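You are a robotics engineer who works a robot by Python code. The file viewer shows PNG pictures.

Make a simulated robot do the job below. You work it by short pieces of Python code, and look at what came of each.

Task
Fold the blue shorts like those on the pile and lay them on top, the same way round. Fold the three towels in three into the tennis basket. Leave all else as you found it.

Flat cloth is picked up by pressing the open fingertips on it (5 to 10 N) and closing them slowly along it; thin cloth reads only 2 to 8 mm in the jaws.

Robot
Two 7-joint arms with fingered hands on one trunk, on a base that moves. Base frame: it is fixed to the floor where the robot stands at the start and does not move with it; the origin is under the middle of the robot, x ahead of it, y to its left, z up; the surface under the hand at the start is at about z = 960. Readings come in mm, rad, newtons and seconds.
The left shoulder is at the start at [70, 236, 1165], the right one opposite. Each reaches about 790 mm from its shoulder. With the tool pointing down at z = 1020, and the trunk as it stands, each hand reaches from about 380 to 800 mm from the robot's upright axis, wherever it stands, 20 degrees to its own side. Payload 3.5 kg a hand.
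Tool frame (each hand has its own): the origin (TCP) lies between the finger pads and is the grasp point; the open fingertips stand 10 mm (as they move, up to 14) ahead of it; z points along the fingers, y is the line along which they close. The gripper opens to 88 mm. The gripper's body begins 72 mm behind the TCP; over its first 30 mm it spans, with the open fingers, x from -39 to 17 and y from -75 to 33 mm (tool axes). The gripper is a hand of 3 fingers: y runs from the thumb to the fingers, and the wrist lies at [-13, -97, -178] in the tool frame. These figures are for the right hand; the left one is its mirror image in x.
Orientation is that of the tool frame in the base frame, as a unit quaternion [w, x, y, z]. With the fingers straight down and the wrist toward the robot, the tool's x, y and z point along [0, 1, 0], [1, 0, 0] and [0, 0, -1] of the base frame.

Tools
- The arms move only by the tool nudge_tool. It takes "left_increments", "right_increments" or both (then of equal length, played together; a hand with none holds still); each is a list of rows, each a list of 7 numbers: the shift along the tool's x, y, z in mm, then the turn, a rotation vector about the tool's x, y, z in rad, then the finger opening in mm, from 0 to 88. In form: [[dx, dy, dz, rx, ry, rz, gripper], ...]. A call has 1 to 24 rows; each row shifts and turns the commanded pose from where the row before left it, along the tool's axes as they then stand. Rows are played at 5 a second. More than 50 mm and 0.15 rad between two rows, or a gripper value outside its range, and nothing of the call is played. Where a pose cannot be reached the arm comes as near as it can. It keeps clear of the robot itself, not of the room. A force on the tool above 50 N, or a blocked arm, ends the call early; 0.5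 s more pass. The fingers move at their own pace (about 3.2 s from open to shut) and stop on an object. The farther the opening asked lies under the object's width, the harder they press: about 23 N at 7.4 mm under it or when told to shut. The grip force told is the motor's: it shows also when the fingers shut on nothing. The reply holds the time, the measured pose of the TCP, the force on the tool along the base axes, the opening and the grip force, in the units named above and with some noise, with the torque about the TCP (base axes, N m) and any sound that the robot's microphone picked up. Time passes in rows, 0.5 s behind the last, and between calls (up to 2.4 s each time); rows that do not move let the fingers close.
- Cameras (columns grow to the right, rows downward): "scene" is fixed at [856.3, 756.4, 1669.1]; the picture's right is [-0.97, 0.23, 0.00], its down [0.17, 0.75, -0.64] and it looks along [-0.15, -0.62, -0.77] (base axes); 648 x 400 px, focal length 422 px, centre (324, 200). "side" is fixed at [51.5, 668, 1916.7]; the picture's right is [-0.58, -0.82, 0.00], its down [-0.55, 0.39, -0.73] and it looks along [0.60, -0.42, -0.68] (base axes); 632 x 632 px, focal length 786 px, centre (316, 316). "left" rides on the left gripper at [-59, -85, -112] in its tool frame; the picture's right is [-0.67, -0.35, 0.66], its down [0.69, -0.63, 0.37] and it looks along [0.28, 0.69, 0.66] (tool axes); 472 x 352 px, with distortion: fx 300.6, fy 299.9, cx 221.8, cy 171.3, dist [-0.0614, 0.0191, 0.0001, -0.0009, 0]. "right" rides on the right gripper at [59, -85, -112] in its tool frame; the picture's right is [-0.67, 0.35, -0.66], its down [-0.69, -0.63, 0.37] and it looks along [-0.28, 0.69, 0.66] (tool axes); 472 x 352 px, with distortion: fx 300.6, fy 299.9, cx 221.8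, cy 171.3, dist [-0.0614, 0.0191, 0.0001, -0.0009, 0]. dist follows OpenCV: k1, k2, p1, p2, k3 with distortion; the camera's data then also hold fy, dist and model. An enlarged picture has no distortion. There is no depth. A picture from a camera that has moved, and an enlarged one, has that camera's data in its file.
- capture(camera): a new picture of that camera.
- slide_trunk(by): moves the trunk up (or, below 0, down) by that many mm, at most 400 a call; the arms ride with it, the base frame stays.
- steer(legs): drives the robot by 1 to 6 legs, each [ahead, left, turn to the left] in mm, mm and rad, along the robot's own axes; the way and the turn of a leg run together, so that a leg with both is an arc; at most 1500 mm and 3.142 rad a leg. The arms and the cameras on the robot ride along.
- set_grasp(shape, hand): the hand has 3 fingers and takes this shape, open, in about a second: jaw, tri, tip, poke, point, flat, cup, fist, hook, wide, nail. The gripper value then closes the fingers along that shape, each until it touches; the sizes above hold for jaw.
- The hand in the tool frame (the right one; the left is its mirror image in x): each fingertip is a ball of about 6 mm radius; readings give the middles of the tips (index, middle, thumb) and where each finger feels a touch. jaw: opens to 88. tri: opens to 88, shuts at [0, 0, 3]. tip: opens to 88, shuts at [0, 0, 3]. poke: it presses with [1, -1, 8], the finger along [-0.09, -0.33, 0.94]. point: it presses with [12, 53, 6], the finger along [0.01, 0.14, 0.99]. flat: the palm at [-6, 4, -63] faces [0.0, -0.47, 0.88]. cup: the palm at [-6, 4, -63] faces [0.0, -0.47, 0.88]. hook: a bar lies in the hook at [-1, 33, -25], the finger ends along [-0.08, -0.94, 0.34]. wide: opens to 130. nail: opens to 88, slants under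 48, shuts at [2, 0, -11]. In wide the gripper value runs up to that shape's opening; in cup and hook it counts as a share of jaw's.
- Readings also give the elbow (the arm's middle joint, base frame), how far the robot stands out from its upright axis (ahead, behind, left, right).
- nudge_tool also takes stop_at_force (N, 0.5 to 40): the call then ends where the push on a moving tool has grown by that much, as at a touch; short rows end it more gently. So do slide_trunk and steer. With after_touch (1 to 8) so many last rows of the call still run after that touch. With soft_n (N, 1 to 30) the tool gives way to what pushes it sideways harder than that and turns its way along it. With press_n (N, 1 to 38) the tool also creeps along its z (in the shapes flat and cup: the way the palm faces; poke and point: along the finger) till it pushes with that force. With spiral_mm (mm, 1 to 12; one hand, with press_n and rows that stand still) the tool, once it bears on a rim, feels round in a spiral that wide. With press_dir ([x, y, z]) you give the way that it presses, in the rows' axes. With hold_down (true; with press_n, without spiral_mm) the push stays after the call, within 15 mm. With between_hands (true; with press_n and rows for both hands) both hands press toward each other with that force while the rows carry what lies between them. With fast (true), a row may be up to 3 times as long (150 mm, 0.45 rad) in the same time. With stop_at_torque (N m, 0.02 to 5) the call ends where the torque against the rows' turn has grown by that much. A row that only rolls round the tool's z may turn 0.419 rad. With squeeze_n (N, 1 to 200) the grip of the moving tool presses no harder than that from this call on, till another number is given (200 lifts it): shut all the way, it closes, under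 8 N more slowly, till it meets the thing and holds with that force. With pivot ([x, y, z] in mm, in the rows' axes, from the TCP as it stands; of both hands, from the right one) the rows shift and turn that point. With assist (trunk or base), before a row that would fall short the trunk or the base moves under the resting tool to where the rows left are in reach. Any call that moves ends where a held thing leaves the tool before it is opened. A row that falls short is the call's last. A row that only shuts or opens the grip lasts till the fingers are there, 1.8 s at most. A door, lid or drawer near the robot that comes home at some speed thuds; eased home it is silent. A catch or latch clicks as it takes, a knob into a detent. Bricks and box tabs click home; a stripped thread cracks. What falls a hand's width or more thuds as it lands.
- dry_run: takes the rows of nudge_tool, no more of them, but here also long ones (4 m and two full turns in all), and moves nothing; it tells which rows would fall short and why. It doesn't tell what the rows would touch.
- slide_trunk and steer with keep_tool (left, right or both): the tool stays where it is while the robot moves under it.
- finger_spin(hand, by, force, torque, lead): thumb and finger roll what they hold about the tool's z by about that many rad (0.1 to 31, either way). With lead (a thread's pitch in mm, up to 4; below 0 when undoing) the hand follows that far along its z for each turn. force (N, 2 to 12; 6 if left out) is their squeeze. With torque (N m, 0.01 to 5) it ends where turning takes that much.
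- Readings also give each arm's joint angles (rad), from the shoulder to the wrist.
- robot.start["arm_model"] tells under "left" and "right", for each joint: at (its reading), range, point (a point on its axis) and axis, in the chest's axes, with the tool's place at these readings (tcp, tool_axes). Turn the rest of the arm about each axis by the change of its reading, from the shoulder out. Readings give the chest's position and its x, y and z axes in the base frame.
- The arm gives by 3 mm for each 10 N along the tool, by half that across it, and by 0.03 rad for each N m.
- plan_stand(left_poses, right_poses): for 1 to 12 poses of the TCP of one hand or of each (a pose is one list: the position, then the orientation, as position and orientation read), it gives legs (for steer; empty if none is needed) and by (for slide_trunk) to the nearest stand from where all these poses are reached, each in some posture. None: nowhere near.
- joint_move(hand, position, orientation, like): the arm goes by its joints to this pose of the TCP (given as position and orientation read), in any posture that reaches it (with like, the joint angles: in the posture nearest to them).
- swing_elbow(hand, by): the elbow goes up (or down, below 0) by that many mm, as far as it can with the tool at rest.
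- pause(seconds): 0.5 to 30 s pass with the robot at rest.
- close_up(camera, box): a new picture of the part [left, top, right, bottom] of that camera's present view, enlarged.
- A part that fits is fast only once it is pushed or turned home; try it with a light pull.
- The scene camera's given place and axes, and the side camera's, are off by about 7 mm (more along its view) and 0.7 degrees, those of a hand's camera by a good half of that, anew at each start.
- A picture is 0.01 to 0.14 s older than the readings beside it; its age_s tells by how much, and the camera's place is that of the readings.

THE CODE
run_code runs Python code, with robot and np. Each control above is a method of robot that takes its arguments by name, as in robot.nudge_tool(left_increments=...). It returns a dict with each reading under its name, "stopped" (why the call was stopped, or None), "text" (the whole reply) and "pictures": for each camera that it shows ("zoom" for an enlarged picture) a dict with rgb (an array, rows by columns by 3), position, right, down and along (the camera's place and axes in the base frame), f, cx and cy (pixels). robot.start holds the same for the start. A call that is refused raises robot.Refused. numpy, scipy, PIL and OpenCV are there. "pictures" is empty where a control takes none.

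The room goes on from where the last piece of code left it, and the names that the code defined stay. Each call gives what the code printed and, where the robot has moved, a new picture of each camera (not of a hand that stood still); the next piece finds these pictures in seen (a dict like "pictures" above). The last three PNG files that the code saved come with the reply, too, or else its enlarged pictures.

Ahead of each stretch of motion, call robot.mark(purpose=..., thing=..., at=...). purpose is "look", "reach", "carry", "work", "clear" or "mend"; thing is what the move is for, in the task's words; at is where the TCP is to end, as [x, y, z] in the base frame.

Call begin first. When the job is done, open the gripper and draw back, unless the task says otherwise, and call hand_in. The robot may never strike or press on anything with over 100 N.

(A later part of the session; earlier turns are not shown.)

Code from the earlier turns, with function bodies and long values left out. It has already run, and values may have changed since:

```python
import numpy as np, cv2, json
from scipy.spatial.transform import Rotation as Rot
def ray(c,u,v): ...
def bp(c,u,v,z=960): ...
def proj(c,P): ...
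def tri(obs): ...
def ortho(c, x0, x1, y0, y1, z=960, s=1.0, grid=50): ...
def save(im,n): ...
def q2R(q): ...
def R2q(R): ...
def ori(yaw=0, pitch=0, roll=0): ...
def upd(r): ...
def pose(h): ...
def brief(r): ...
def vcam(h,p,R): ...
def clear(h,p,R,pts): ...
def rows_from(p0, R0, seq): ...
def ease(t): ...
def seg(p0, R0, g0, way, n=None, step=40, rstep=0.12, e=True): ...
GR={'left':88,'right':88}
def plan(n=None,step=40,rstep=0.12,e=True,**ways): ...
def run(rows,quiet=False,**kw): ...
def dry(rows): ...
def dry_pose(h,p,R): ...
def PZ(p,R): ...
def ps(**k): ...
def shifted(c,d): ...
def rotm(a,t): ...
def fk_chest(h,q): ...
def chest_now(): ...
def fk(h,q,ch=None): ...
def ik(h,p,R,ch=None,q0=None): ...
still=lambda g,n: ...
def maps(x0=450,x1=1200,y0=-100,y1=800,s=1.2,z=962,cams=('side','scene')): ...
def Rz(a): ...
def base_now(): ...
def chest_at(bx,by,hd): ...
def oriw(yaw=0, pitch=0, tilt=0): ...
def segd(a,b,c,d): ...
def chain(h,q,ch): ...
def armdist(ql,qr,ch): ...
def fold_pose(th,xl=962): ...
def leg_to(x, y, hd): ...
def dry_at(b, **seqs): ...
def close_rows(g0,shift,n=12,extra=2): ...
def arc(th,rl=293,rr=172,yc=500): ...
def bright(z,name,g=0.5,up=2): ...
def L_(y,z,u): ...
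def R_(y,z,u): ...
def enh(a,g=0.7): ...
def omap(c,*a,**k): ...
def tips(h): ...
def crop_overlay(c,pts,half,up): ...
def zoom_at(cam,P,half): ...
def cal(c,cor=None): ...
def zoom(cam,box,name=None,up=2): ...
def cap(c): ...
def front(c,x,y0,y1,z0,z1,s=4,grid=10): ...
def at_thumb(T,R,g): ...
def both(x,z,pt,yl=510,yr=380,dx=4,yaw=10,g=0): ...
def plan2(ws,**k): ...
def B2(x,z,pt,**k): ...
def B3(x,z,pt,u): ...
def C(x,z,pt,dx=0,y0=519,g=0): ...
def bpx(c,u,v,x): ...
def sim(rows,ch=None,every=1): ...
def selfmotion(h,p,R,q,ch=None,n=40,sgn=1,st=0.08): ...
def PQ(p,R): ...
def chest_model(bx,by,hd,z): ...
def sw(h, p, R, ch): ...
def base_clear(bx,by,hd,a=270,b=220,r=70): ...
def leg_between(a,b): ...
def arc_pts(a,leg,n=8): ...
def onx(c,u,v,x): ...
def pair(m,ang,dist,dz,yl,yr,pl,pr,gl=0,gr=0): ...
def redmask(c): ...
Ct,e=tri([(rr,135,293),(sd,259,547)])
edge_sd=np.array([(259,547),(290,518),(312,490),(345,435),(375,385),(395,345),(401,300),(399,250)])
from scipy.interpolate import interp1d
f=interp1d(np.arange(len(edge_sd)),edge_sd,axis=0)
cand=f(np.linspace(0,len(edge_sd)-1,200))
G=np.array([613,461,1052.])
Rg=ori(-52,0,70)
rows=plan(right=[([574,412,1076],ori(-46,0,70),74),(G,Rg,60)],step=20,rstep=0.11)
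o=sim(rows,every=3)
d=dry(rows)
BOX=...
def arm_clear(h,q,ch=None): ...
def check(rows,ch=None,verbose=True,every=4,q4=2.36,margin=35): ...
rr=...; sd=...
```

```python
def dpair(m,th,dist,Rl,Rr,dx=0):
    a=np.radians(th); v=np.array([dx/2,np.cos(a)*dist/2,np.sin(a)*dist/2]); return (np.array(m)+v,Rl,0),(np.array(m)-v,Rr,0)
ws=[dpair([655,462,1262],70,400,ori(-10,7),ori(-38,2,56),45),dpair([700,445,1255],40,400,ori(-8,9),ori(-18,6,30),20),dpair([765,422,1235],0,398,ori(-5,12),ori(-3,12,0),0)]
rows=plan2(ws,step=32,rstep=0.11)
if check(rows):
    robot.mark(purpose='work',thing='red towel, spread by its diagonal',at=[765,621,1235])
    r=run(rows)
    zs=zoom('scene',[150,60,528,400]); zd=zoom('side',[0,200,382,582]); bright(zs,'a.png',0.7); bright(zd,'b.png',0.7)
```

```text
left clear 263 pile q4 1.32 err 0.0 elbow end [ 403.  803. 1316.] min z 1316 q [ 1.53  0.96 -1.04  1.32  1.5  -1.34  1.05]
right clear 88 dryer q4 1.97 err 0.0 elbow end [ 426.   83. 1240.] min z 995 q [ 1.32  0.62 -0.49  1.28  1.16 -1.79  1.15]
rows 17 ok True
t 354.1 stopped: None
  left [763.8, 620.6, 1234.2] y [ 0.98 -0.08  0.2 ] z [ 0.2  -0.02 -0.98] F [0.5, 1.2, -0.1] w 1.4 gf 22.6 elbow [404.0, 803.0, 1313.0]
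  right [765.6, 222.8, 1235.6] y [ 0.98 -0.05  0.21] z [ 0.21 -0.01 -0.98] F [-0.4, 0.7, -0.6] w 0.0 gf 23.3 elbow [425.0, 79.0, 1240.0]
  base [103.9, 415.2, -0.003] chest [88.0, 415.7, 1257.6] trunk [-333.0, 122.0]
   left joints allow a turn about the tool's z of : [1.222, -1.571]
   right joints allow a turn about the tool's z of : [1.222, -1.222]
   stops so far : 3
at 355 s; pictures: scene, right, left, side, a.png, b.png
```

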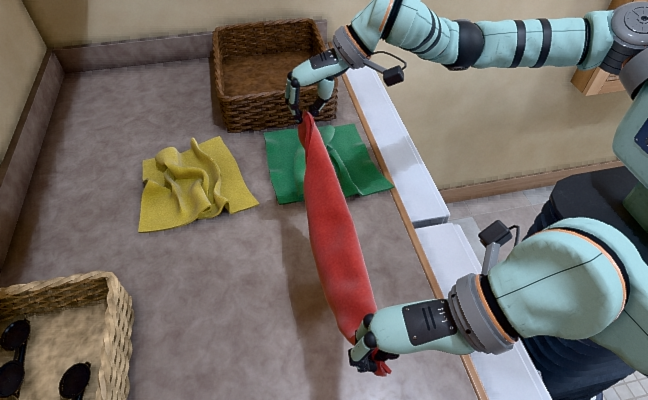

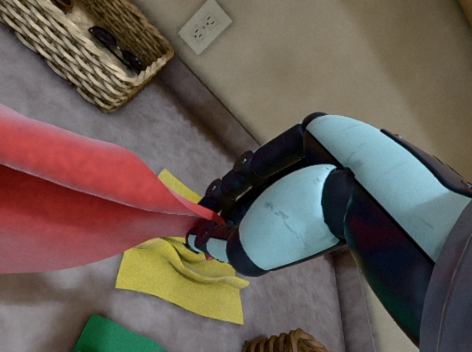

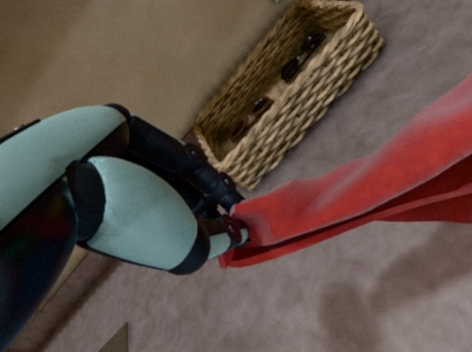

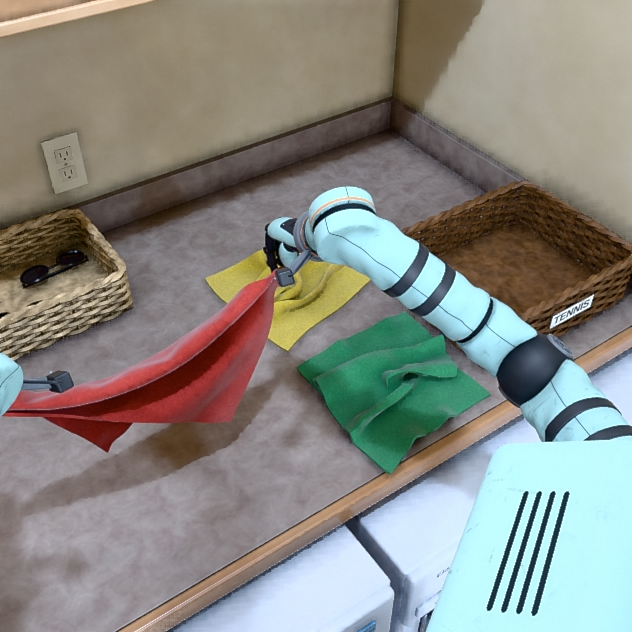

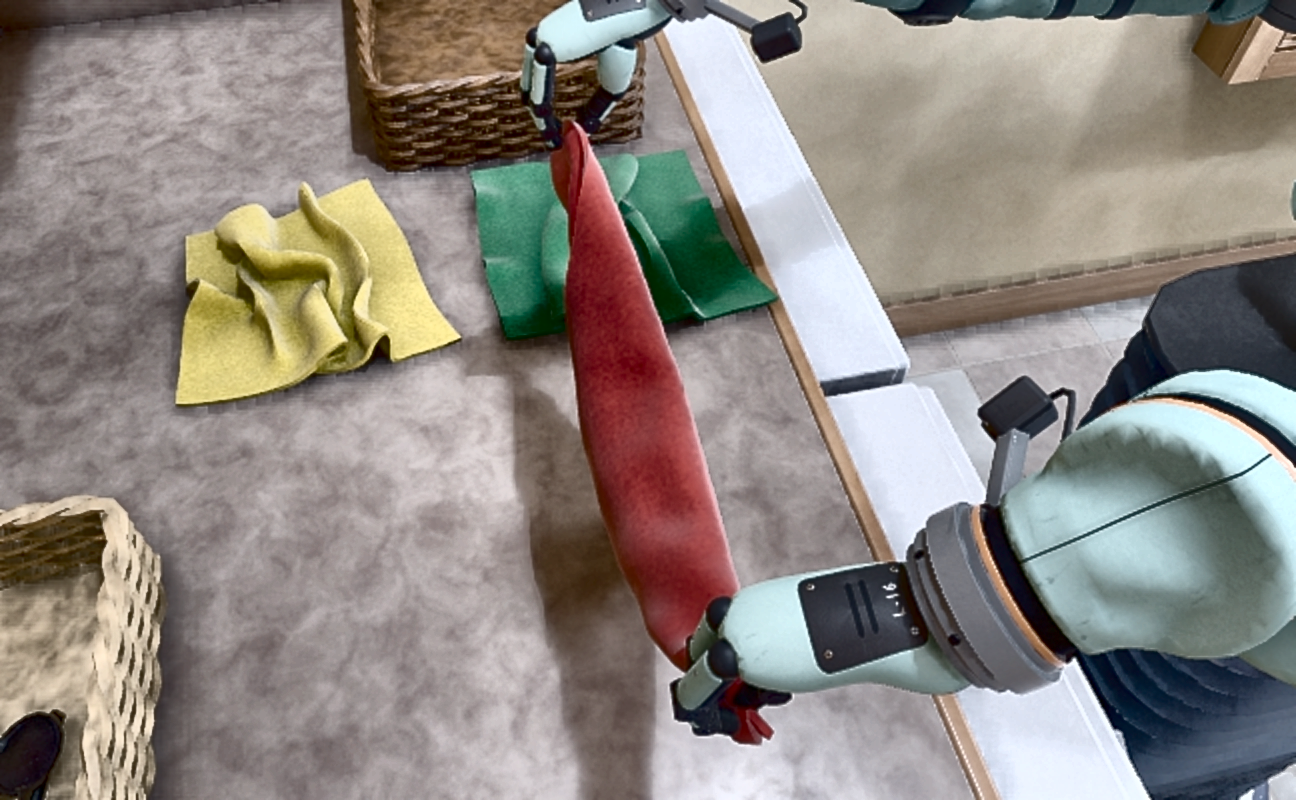

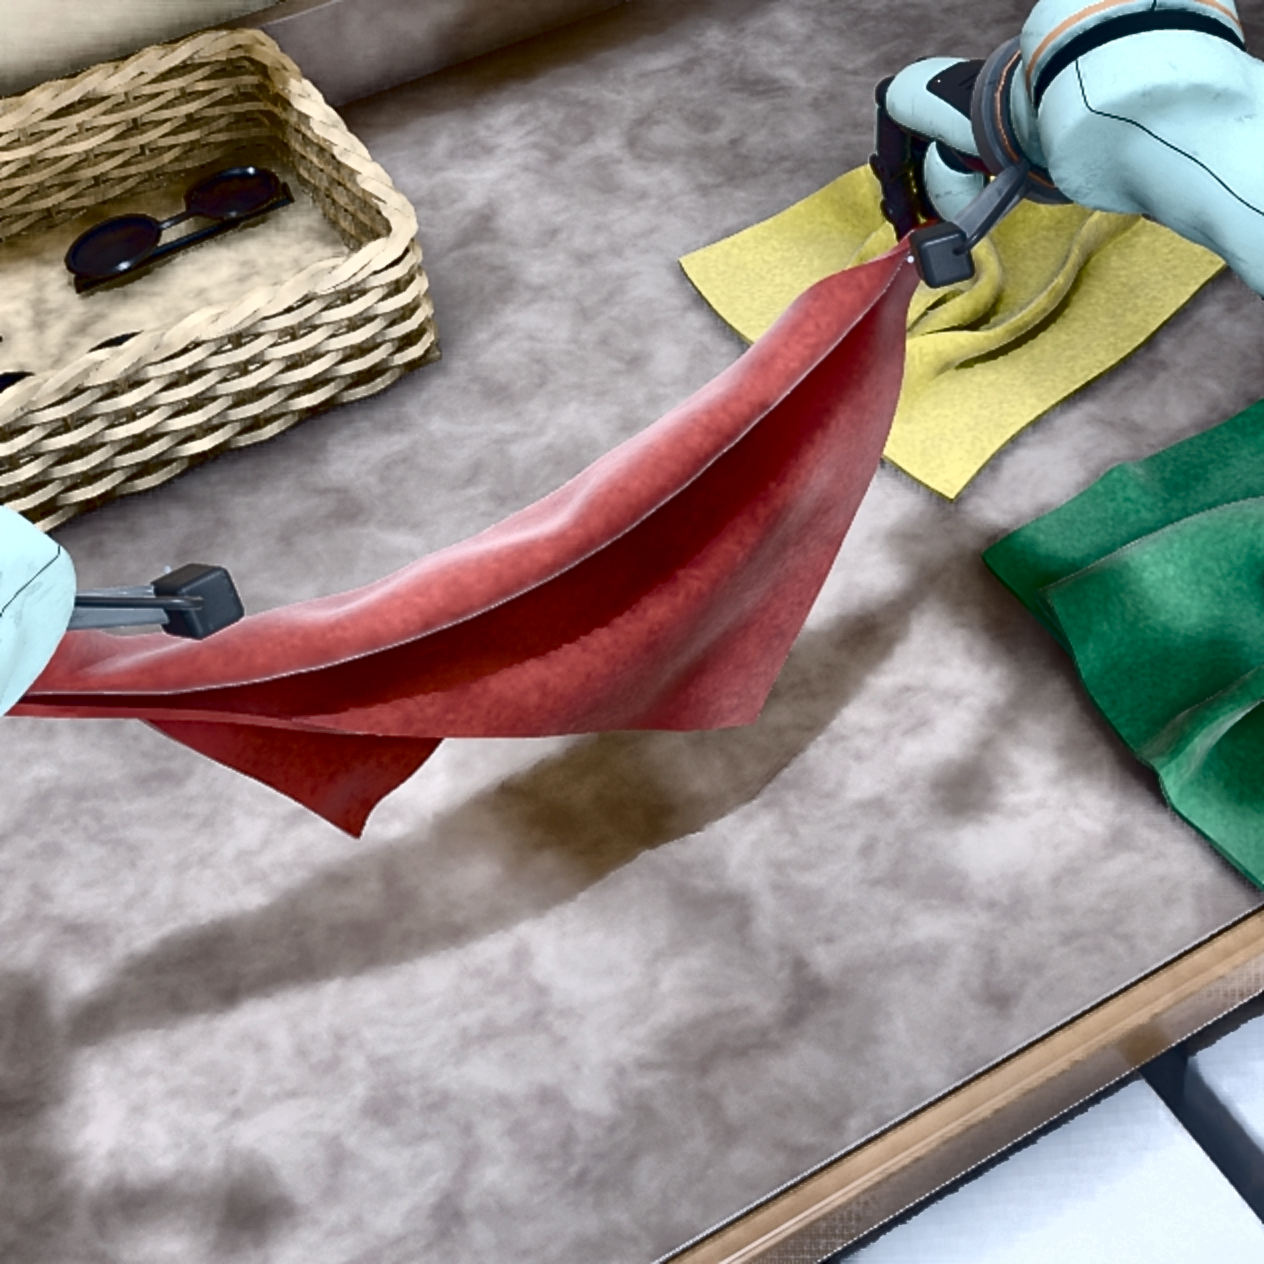

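```python
zd=zoom('side',[40,340,280,480]); bright(zd,'a.png',0.6)
sd=cap('side'); A_=pose('left')[0]; C_=pose('right')[0]
m=cv2.morphologyEx(redmask(sd).astype(np.uint8),cv2.MORPH_OPEN,np.ones((2,2),np.uint8)); 
vs,us=np.nonzero(m[:,:160]); k=vs.argmax(); bB=(us[vs==vs[k]].mean(),vs[k]+1)
vs,us=np.nonzero(m[:,160:300]); k=(vs+0.5*us).argmax(); bD=(us[k]+161,vs[k]+1)
for n,b in (('B',bB),('D',bD)):
    for x in (700,730,760,790):
        P=onx(sd,*b,x); print(n,P.round(),round(np.linalg.norm(P-A_)),round(np.linalg.norm(P-C_)))
```

```text
B [ 700.  537. 1147.] 137 333
B [ 730.  531. 1111.] 156 334
B [ 760.  524. 1075.] 186 342
B [ 790.  518. 1039.] 222 356
D [ 700.  354. 1069.] 321 222
D [ 730.  339. 1029.] 350 240
D [760. 324. 989.] 384 266
D [790. 310. 950.] 422 300
at 355 s; pictures: a.png
```

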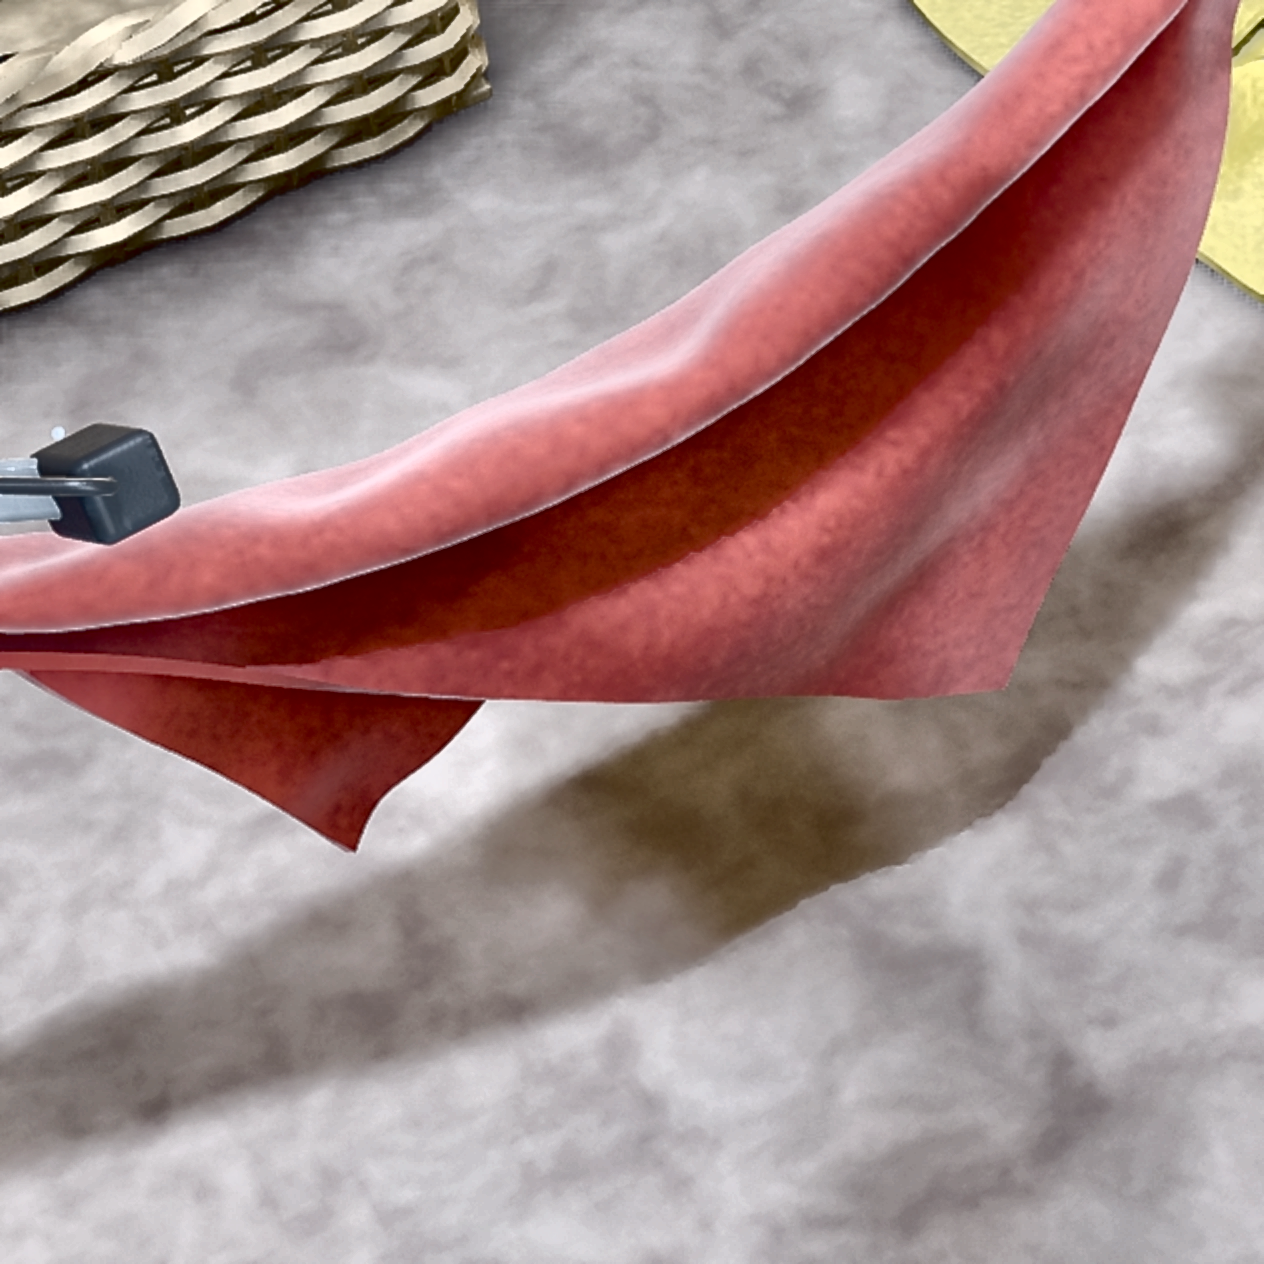

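```python
def LR(x,z,pt,yl,yr): return ([x,yl,z],ori(-5,pt),0),([x,yr,z],ori(-2,pt),0)
ws=[LR(835,1200,32,612,214),LR(790,1148,36,606,208),LR(700,1115,36,598,204),LR(625,1062,28,588,212),LR(568,1005,16,582,225)]
rows=plan2(ws,step=42,rstep=0.13)
if check(rows):
    robot.mark(purpose='work',thing='red towel, laid with its side corner away',at=[568,582,1005])
    r=run(rows)
    zs=zoom('scene',[220,190,560,400]); zd=zoom('side',[20,330,322,632])
    save(np.hstack([omap(zs,500,900,180,640,z=963,s=1.4),omap(zd,500,900,180,640,z=963,s=1.4)]),'a.png'); bright(zs,'b.png',0.7)
```

```text
left clear 97 counter q4 2.24 err 0.0 elbow end [ 315.  872. 1146.] min z 1146 q [ 0.74  1.01 -0.94  2.24  0.73 -1.55  1.74]
right clear 97 counter q4 2.22 err 0.0 elbow end [ 263.    0. 1050.] min z 1050 q [ 0.44  0.71 -0.55  2.22  0.68 -1.76  1.47]
rows 14 ok True
t 358.7 stopped: None
  left [568.6, 580.9, 1004.3] y [ 0.96 -0.08  0.28] z [ 0.28 -0.02 -0.96] F [1.2, 1.6, 0.1] w 1.4 gf 23.2 elbow [318.0, 873.0, 1153.0]
  right [566.6, 225.4, 1005.5] y [ 0.96 -0.04  0.27] z [ 0.27 -0.01 -0.96] F [1.8, -0.9, 3.2] w 0.0 gf 23.2 elbow [263.0, 1.0, 1050.0]
  base [103.9, 415.2, -0.003] chest [86.0, 415.5, 1257.5] trunk [-333.0, 122.0]
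   left joints allow a turn about the tool's z of : [1.047, -1.396]
   right joints allow a turn about the tool's z of : [1.222, -5.411]
   stops so far : 3
at 359 s; pictures: scene, right, left, side, a.png, b.png
```

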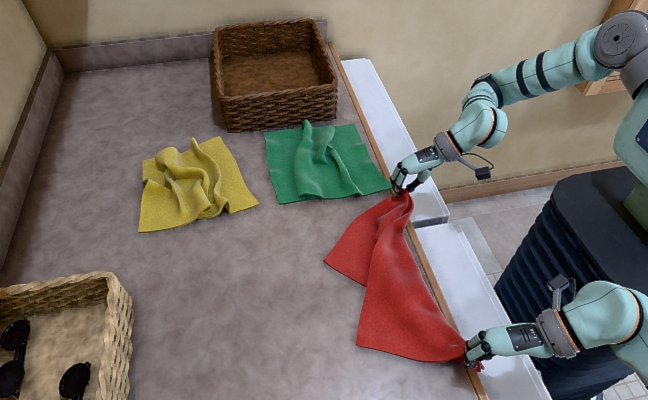

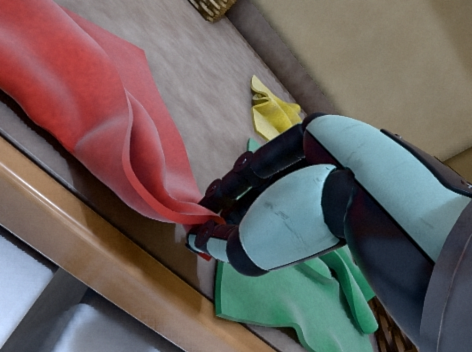

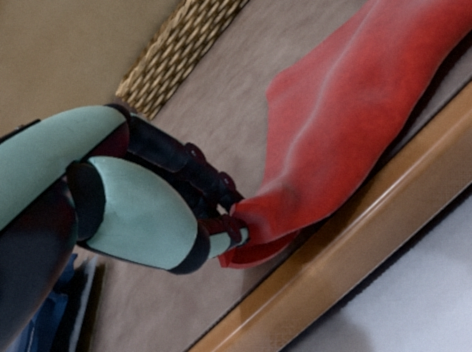

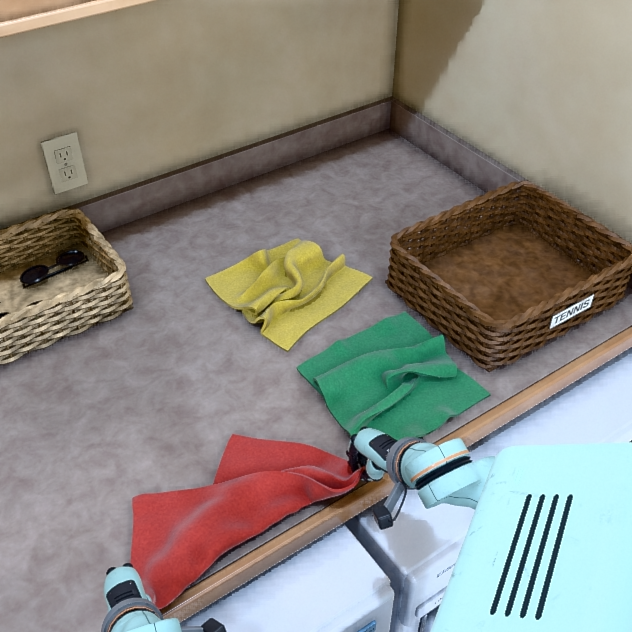

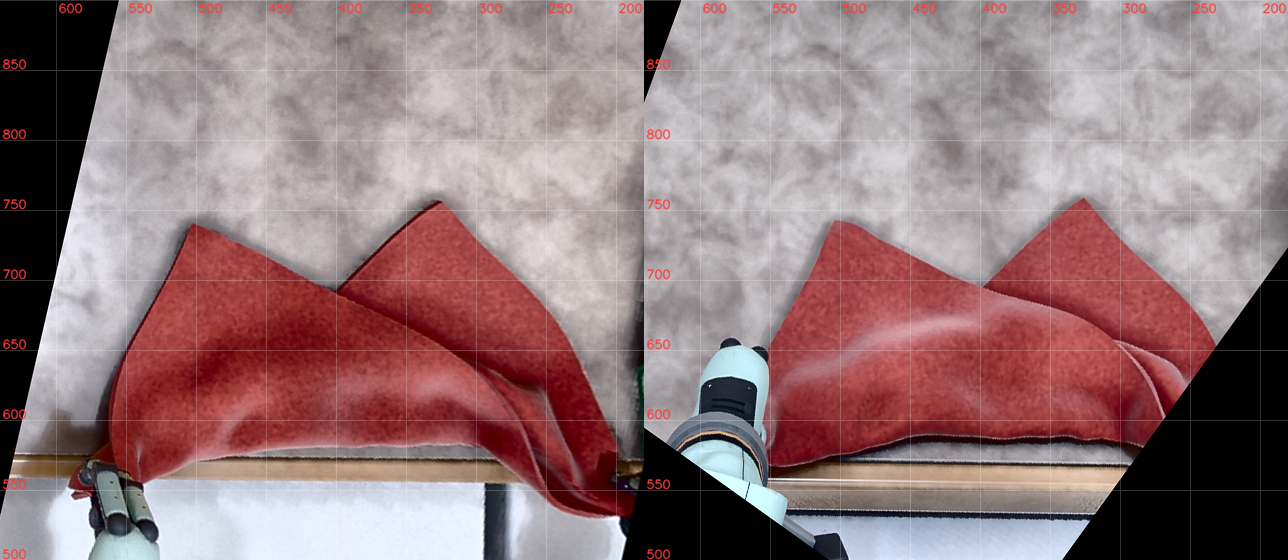

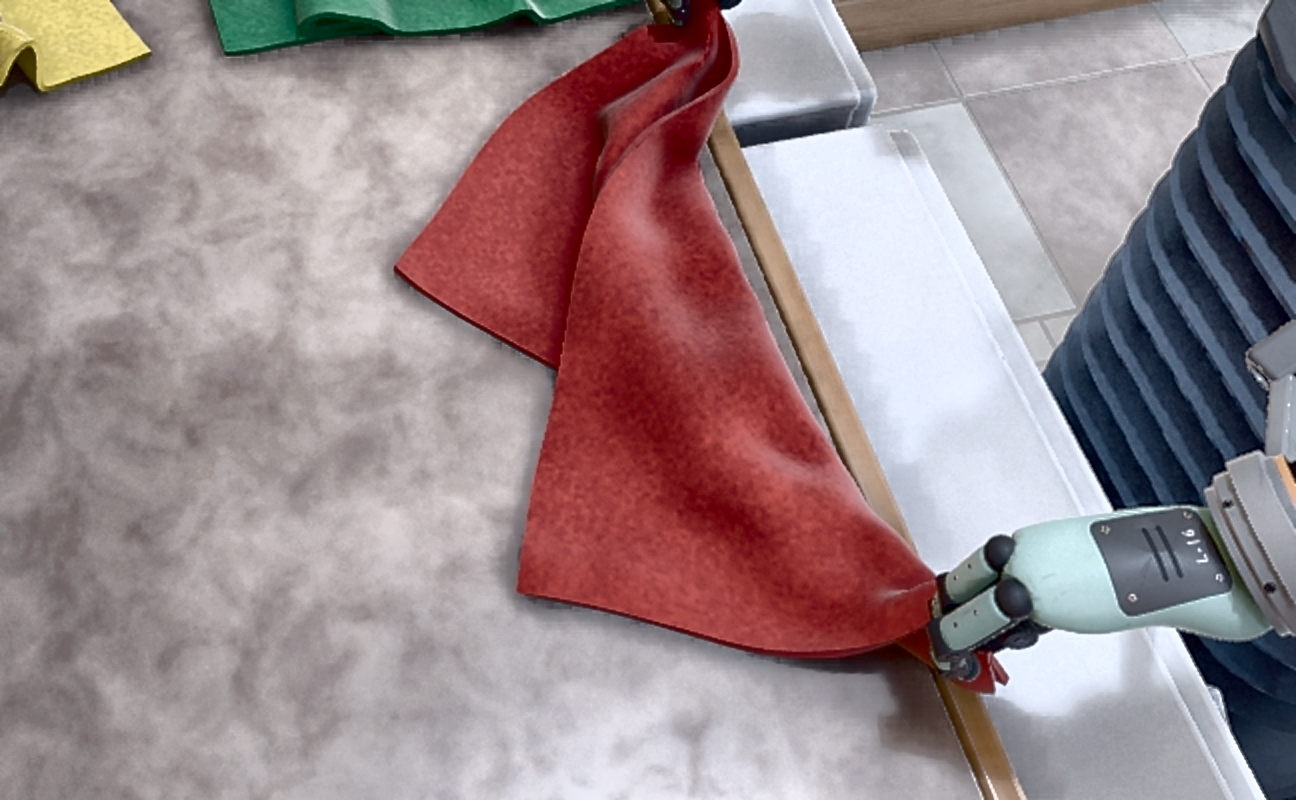

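```python
robot.mark(purpose='reach',thing='red towel, second corner of the short edge',at=[705,470,1000])
pR,RR_=pose('right')
sr=seg(pR,RR_,0,[([590,222,998],ori(-2,14),0)],n=3); p,R,_=sr[-1]
sr+=[(p,R,g) for g in (8,16,24)]
sr+=seg(p,R,24,[([590,222,1045],ori(4,12),36),([650,340,1070],ori(32,4),46),([703,468,1010],ori(56,-1),48)],step=34,rstep=0.12)
sl=seg(*pose('left'),0,[([562,550,1000],ori(-12,16),0)],n=8); sl+=[sl[-1]]*(len(sr)-len(sl))
rows={'left_increments':rows_from(*pose('left'),sl),'right_increments':rows_from(pR,RR_,sr)}
if check(rows):
    r=run(rows)
    rr=cap('right'); zd=zoom('side',[80,440,240,600]); print(tips('right'))
    save(np.hstack([omap(rr,620,780,400,560,z=963,s=4,grid=10),omap(zd,620,780,400,560,z=963,s=4,grid=10)]),'a.png')
```

```text
left clear 94 counter q4 2.23 err 0.0 elbow end [ 327.  862. 1149.] min z 1149 q [ 0.8   0.98 -1.02  2.22  0.7  -1.46  1.67]
right clear 86 counter q4 2.18 err 0.0 elbow end [ 421.  222. 1168.] min z 1052 q [ 1.24  0.12 -0.62  0.8   1.36 -1.33  0.03]
rows 19 ok True
t 363.2 stopped: None
  left [561.7, 550.2, 999.7] y [ 0.94 -0.2   0.28] z [ 0.27 -0.06 -0.96] F [-0.7, 2.4, -0.5] w 1.4 gf 22.9 elbow [326.0, 862.0, 1147.0]
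  right [703.4, 468.7, 1010.5] y [ 0.56  0.83 -0.02] z [-0.01 -0.01 -1.  ] F [0.2, -1.1, 1.2] w 46.5 gf 0.0 elbow [423.0, 218.0, 1171.0]
  base [103.9, 415.2, -0.003] chest [86.8, 416.0, 1258.0] trunk [-333.0, 122.0]
   left joints allow a turn about the tool's z of : [0.873, -1.396]
   right joints allow a turn about the tool's z of : [1.571, -0.349]
   stops so far : 3
[[ 714.96734217  496.63196325 1006.10659311]
 [ 726.86124787  488.51429292 1006.42033768]
 [ 686.44420909  443.67812863 1009.19726913]]
at 363 s; pictures: scene, right, left, side, a.png
```

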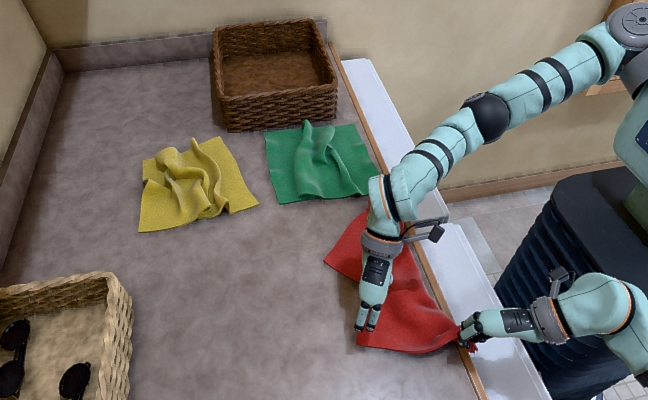

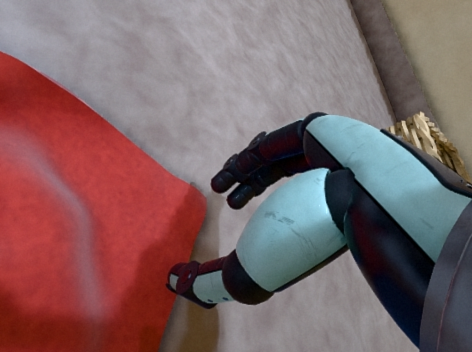

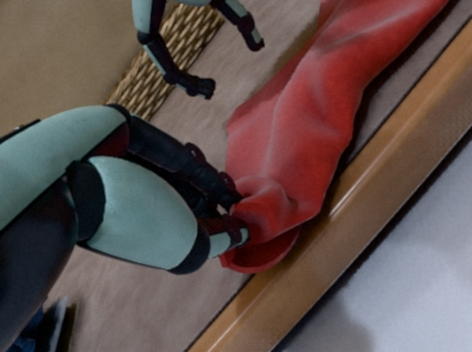

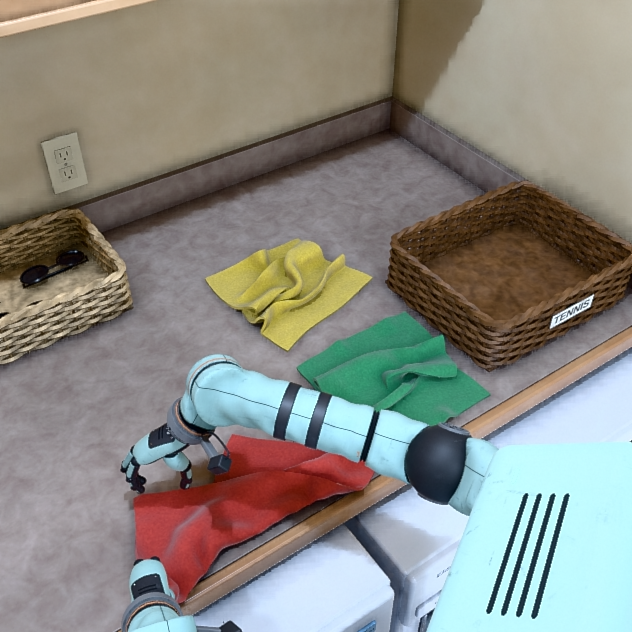

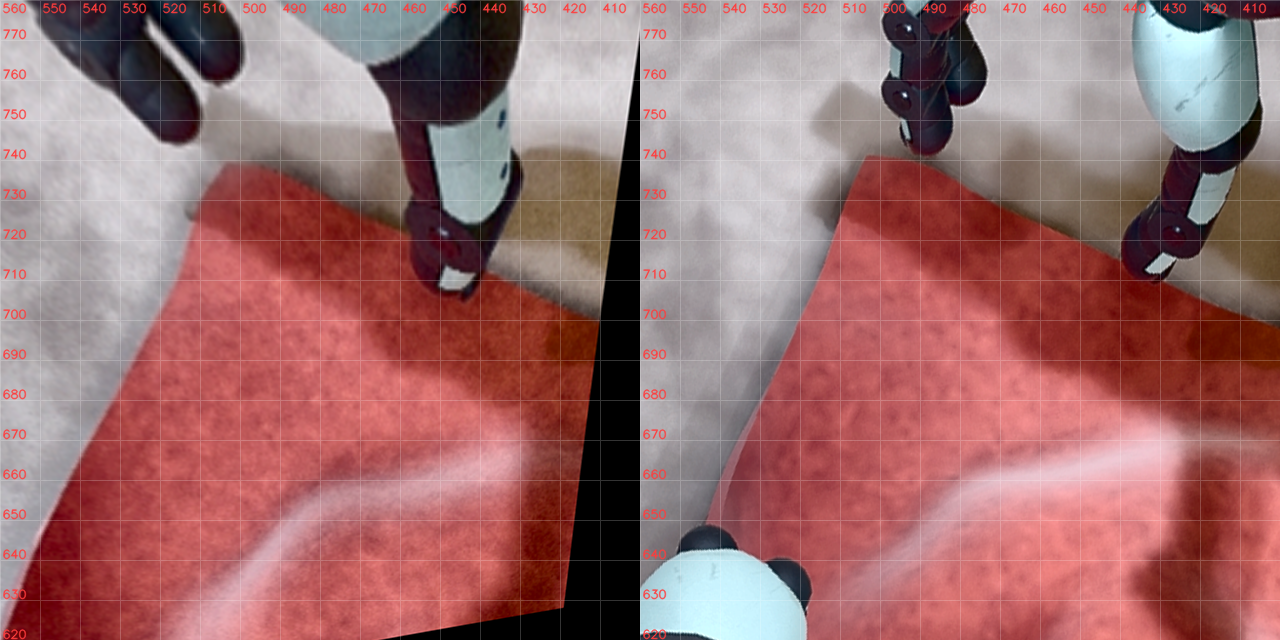

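```python
robot.mark(purpose='reach',thing='red towel, second corner of the short edge',at=[709,497,972])
r=robot.steer(legs=[[18,28,0]]); upd(r); brief(r)
rr=cap('right'); zd=zoom('side',[80,440,240,600])
save(np.hstack([omap(rr,620,780,400,560,z=963,s=4,grid=10),omap(zd,620,780,400,560,z=963,s=4,grid=10)]),'a.png')
print(sw('right',[709.4,497.4,971],ori(66,-6),chest_now()))
```

```text
t 364.6 stopped: None
  left [582.5, 581.9, 998.4] y [ 0.94 -0.2   0.27] z [ 0.27 -0.06 -0.96] F [0.1, 0.9, -1.3] w 1.4 gf 23.2 elbow [345.0, 891.0, 1147.0]
  right [724.2, 500.2, 1009.5] y [ 0.56  0.83 -0.02] z [-0.01 -0.02 -1.  ] F [0.4, -1.5, 1.7] w 46.5 gf 0.1 elbow [443.0, 247.0, 1171.0]
  base [118.4, 441.7, -0.01] chest [107.9, 447.7, 1257.9] trunk [-333.0, 122.0]
   stops so far : 3
577.5972633786971
at 365 s; pictures: scene, right, left, side, a.png
```

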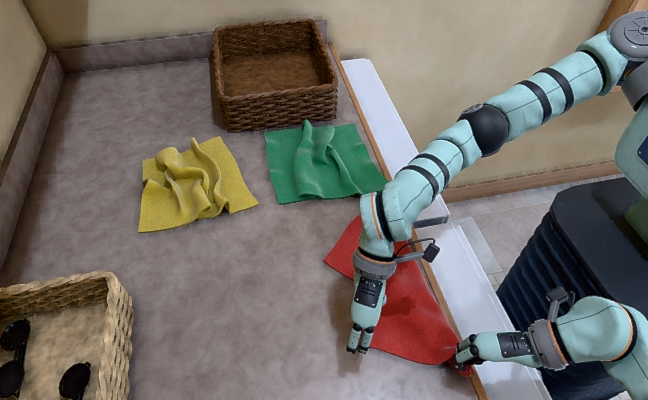

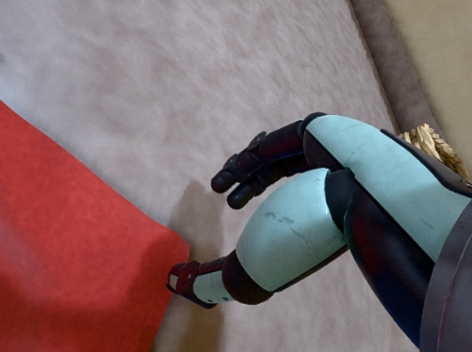

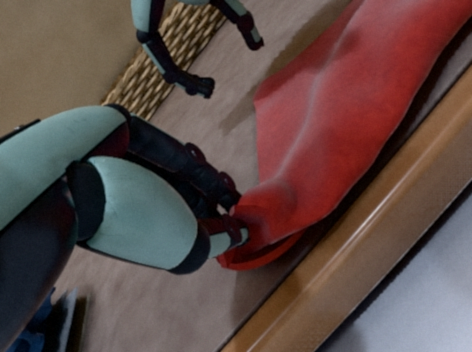

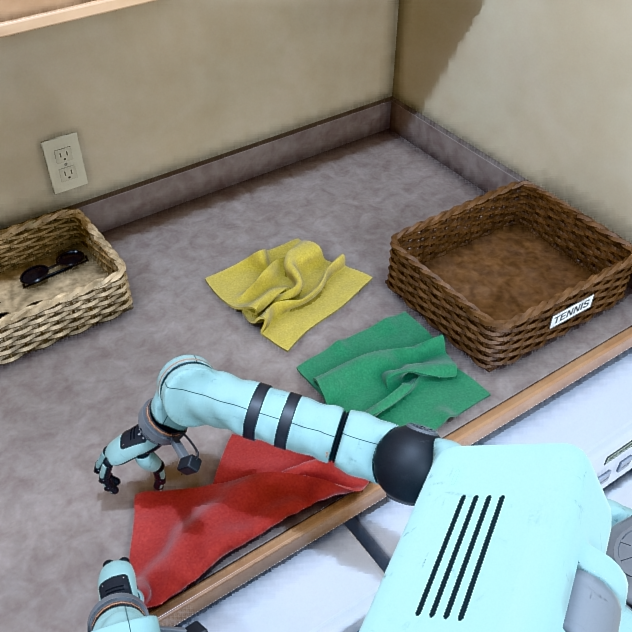

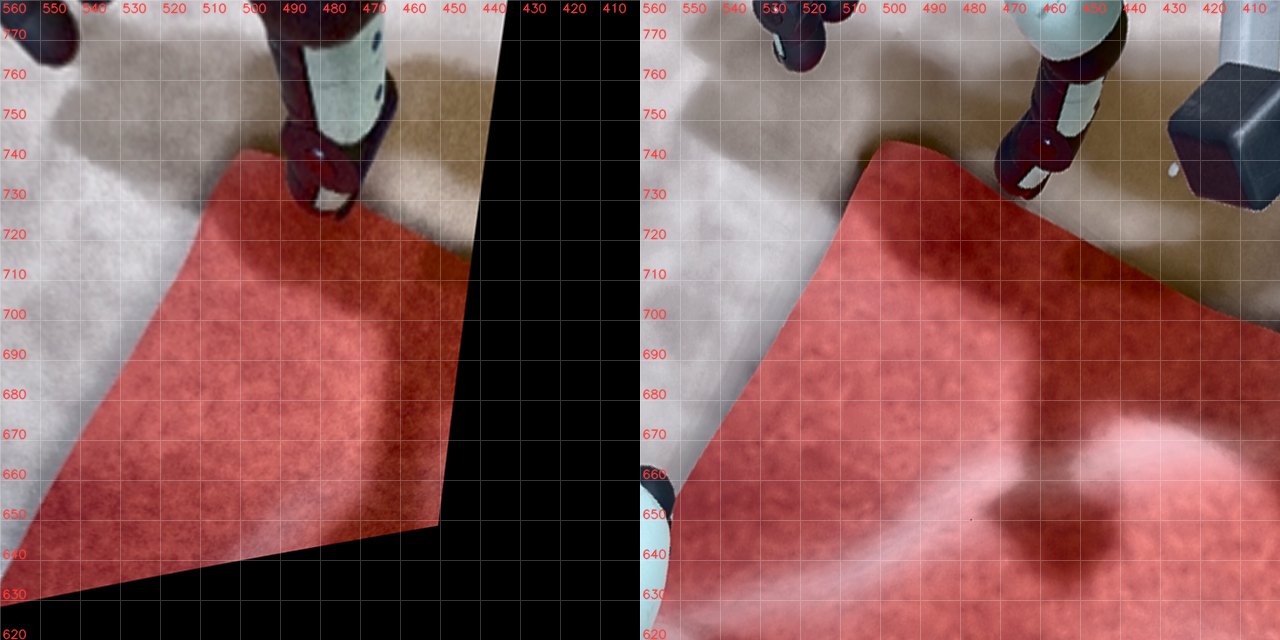

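```python
def pinch(hs,g0,shift=0,n=10,N=7):
    r=robot.nudge_tool(**{h+'_increments':still(g0,5) for h in hs},press_n=N); upd(r)
    for h in hs: print(h,'pressed',tips(h).round(1).tolist(),r.get(h+'_touch'))
    if r['stopped']: brief(r); return r
    r=robot.nudge_tool(**{h+'_increments':close_rows(g0,shift,n=n) for h in hs},press_n=N); upd(r)
    for h in hs: GR[h]=0; print(h,'shut',tips(h).round(1).tolist())
    brief(r); return r
rows=plan(right=[([712,496,990],ori(60,-5),44),([711.7,496,976],ori(60,-6),44)],step=14)
if check(rows):
    r=run(rows,quiet=True); r=pinch(['right'],44,0)
    z=zoom('right',[110,140,330,305]); bright(z,'a.png',0.7); z=zoom('scene',[320,310,400,380]); bright(z,'b.png',0.7)
```

```text
right clear 76 counter q4 0.82 err 0.0 elbow end [ 441.  263. 1167.] min z 1167 q [ 1.25  0.09 -0.68  0.71  1.42 -1.34 -0.05]
rows 4 ok True
right pressed [[719.1, 520.0, 967.3], [730.9, 512.6, 967.5], [696.0, 467.9, 973.4]] [[7.6, 30.4, 9.7], [-6.2, 26.8, 9.8], None]
right shut [[707.1, 503.2, 967.4], [722.1, 496.5, 967.9], [707.1, 490.3, 970.4]]
t 371.9 stopped: None
  left [580.7, 579.0, 999.7] y [ 0.94 -0.2   0.27] z [ 0.27 -0.06 -0.96] F [0.7, 0.6, -1.1] w 1.4 gf 22.8 elbow [345.0, 890.0, 1147.0]
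  right [709.9, 492.7, 970.1] y [ 0.5   0.86 -0.1 ] z [-0.04 -0.09 -1.  ] F [0.1, -1.0, 7.6] w 9.4 gf 22.8 elbow [438.0, 261.0, 1164.0]
  base [118.3, 441.5, -0.01] chest [105.3, 444.2, 1258.0] trunk [-333.0, 122.0]
   left_mean force : [0.31, 0.9, -0.33]
   right_mean force : [0.87, -0.07, 6.44]
   right_touch : [[4.6, 8.8, 9.3], None, None]
   right joints allow a turn about the tool's z of : [1.571, -0.175]
   stops so far : 3
at 372 s; pictures: scene, right, side, a.png, b.png
```

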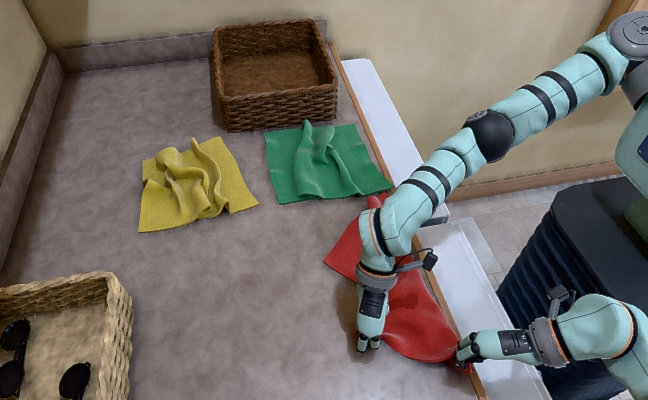

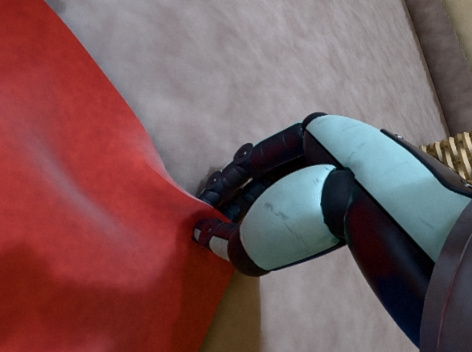

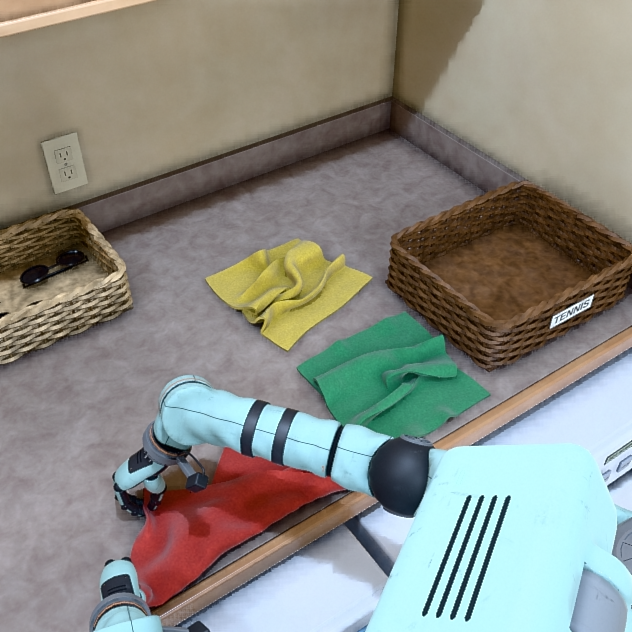

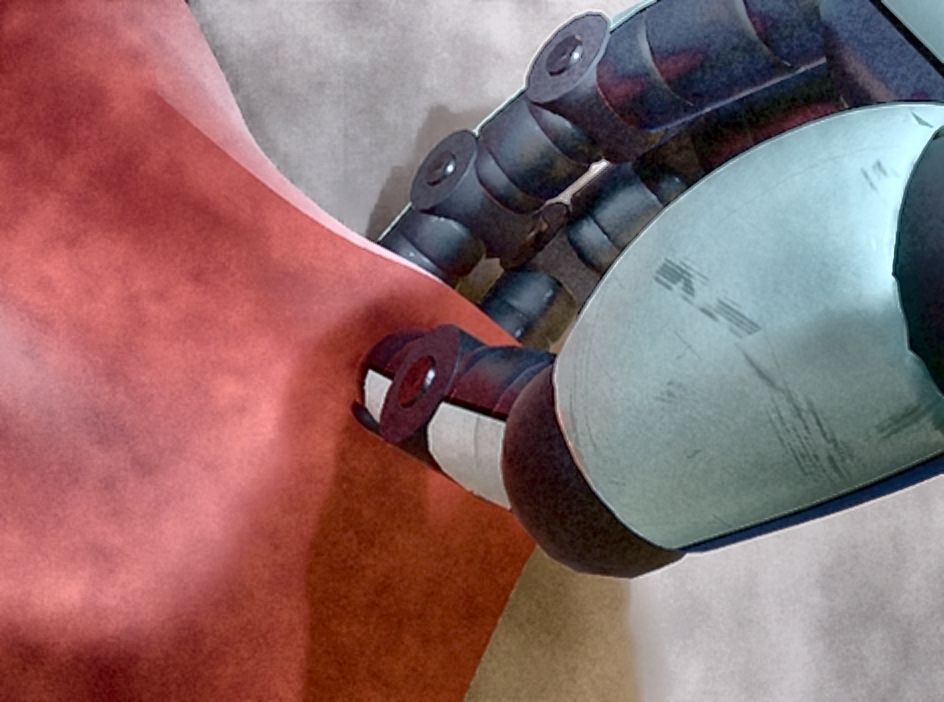

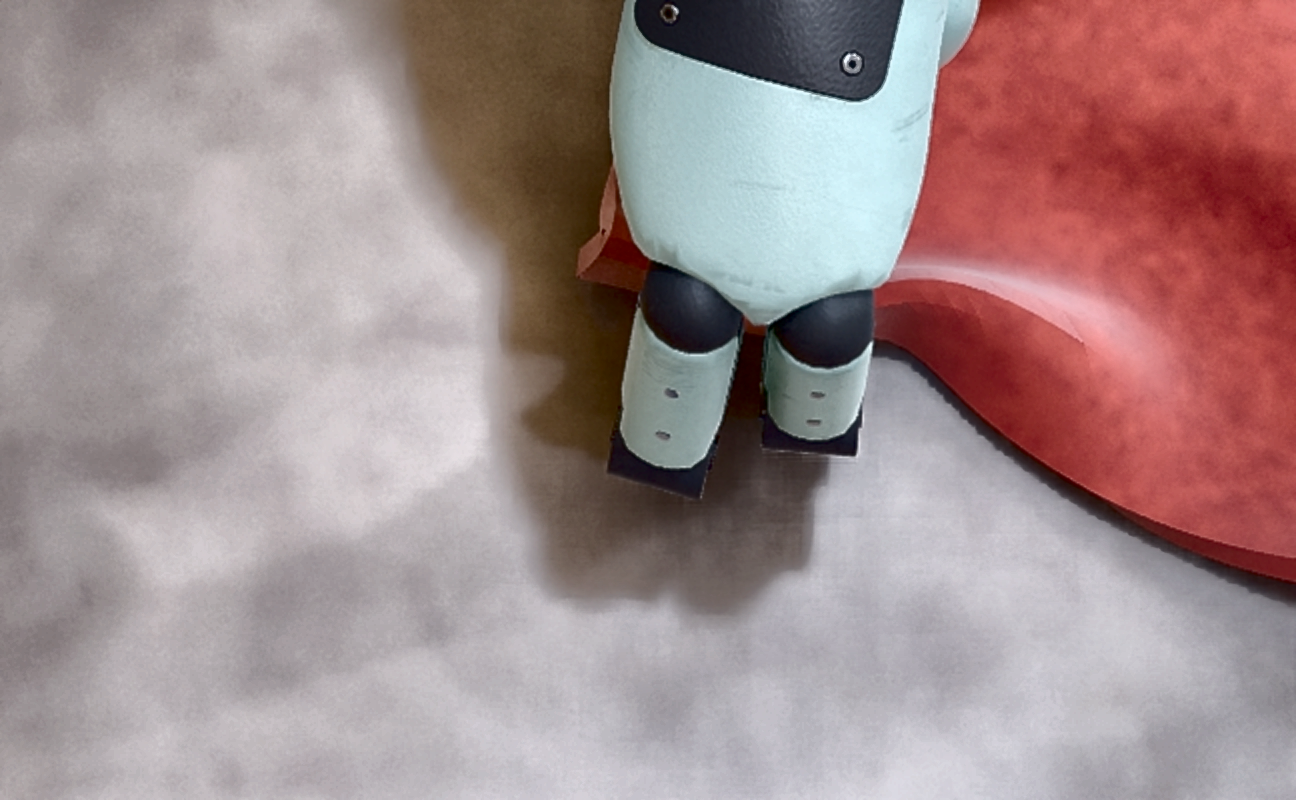

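```python
ws=[pair([648,534,1020],143,162,20,-12,58,15,-3),pair([640,505,1130],122,180,4,-8,36,12,2),pair([615,460,1280],98,188,0,-6,14,10,7),pair([575,430,1400],90,190,0,-5,5,8,8)]
rows=plan2(ws,step=30)
if check(rows):
    robot.mark(purpose='carry',thing='red towel, hung by its short edge',at=[575,525,1400])
    r=run(rows)
    zs=zoom('scene',[270,20,648,360]); zd=zoom('side',[0,250,382,632]); bright(zs,'a.png',0.7); bright(zd,'b.png',0.7)
```

```text
left clear 98 counter q4 2.27 err 0.0 elbow end [ 401.  795. 1428.] min z 1155 q [ 1.95  0.94 -0.92  1.73  2.15 -2.17  1.88]
right clear 83 counter q4 1.80 err 0.0 elbow end [ 403.   79. 1403.] min z 1165 q [ 1.84  0.93 -0.77  1.75  2.17 -2.3   1.89]
rows 21 ok True
t 376.7 stopped: None
  left [575.0, 524.0, 1399.6] y [ 0.99 -0.08  0.14] z [ 0.14 -0.01 -0.99] F [-0.3, -0.4, -2.0] w 1.4 gf 23.1 elbow [402.0, 794.0, 1427.0]
  right [576.8, 333.0, 1398.1] y [0.99 0.08 0.13] z [ 0.13  0.02 -0.99] F [-0.8, 1.8, 0.8] w 7.6 gf 22.9 elbow [405.0, 79.0, 1400.0]
  base [118.3, 441.5, -0.01] chest [105.5, 443.3, 1257.8] trunk [-333.0, 122.0]
   left joints allow a turn about the tool's z of : [1.745, -1.222]
   right joints allow a turn about the tool's z of : [1.222, -1.571]
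   stops so far : 3
at 377 s; pictures: scene, right, left, side, a.png, b.png
```

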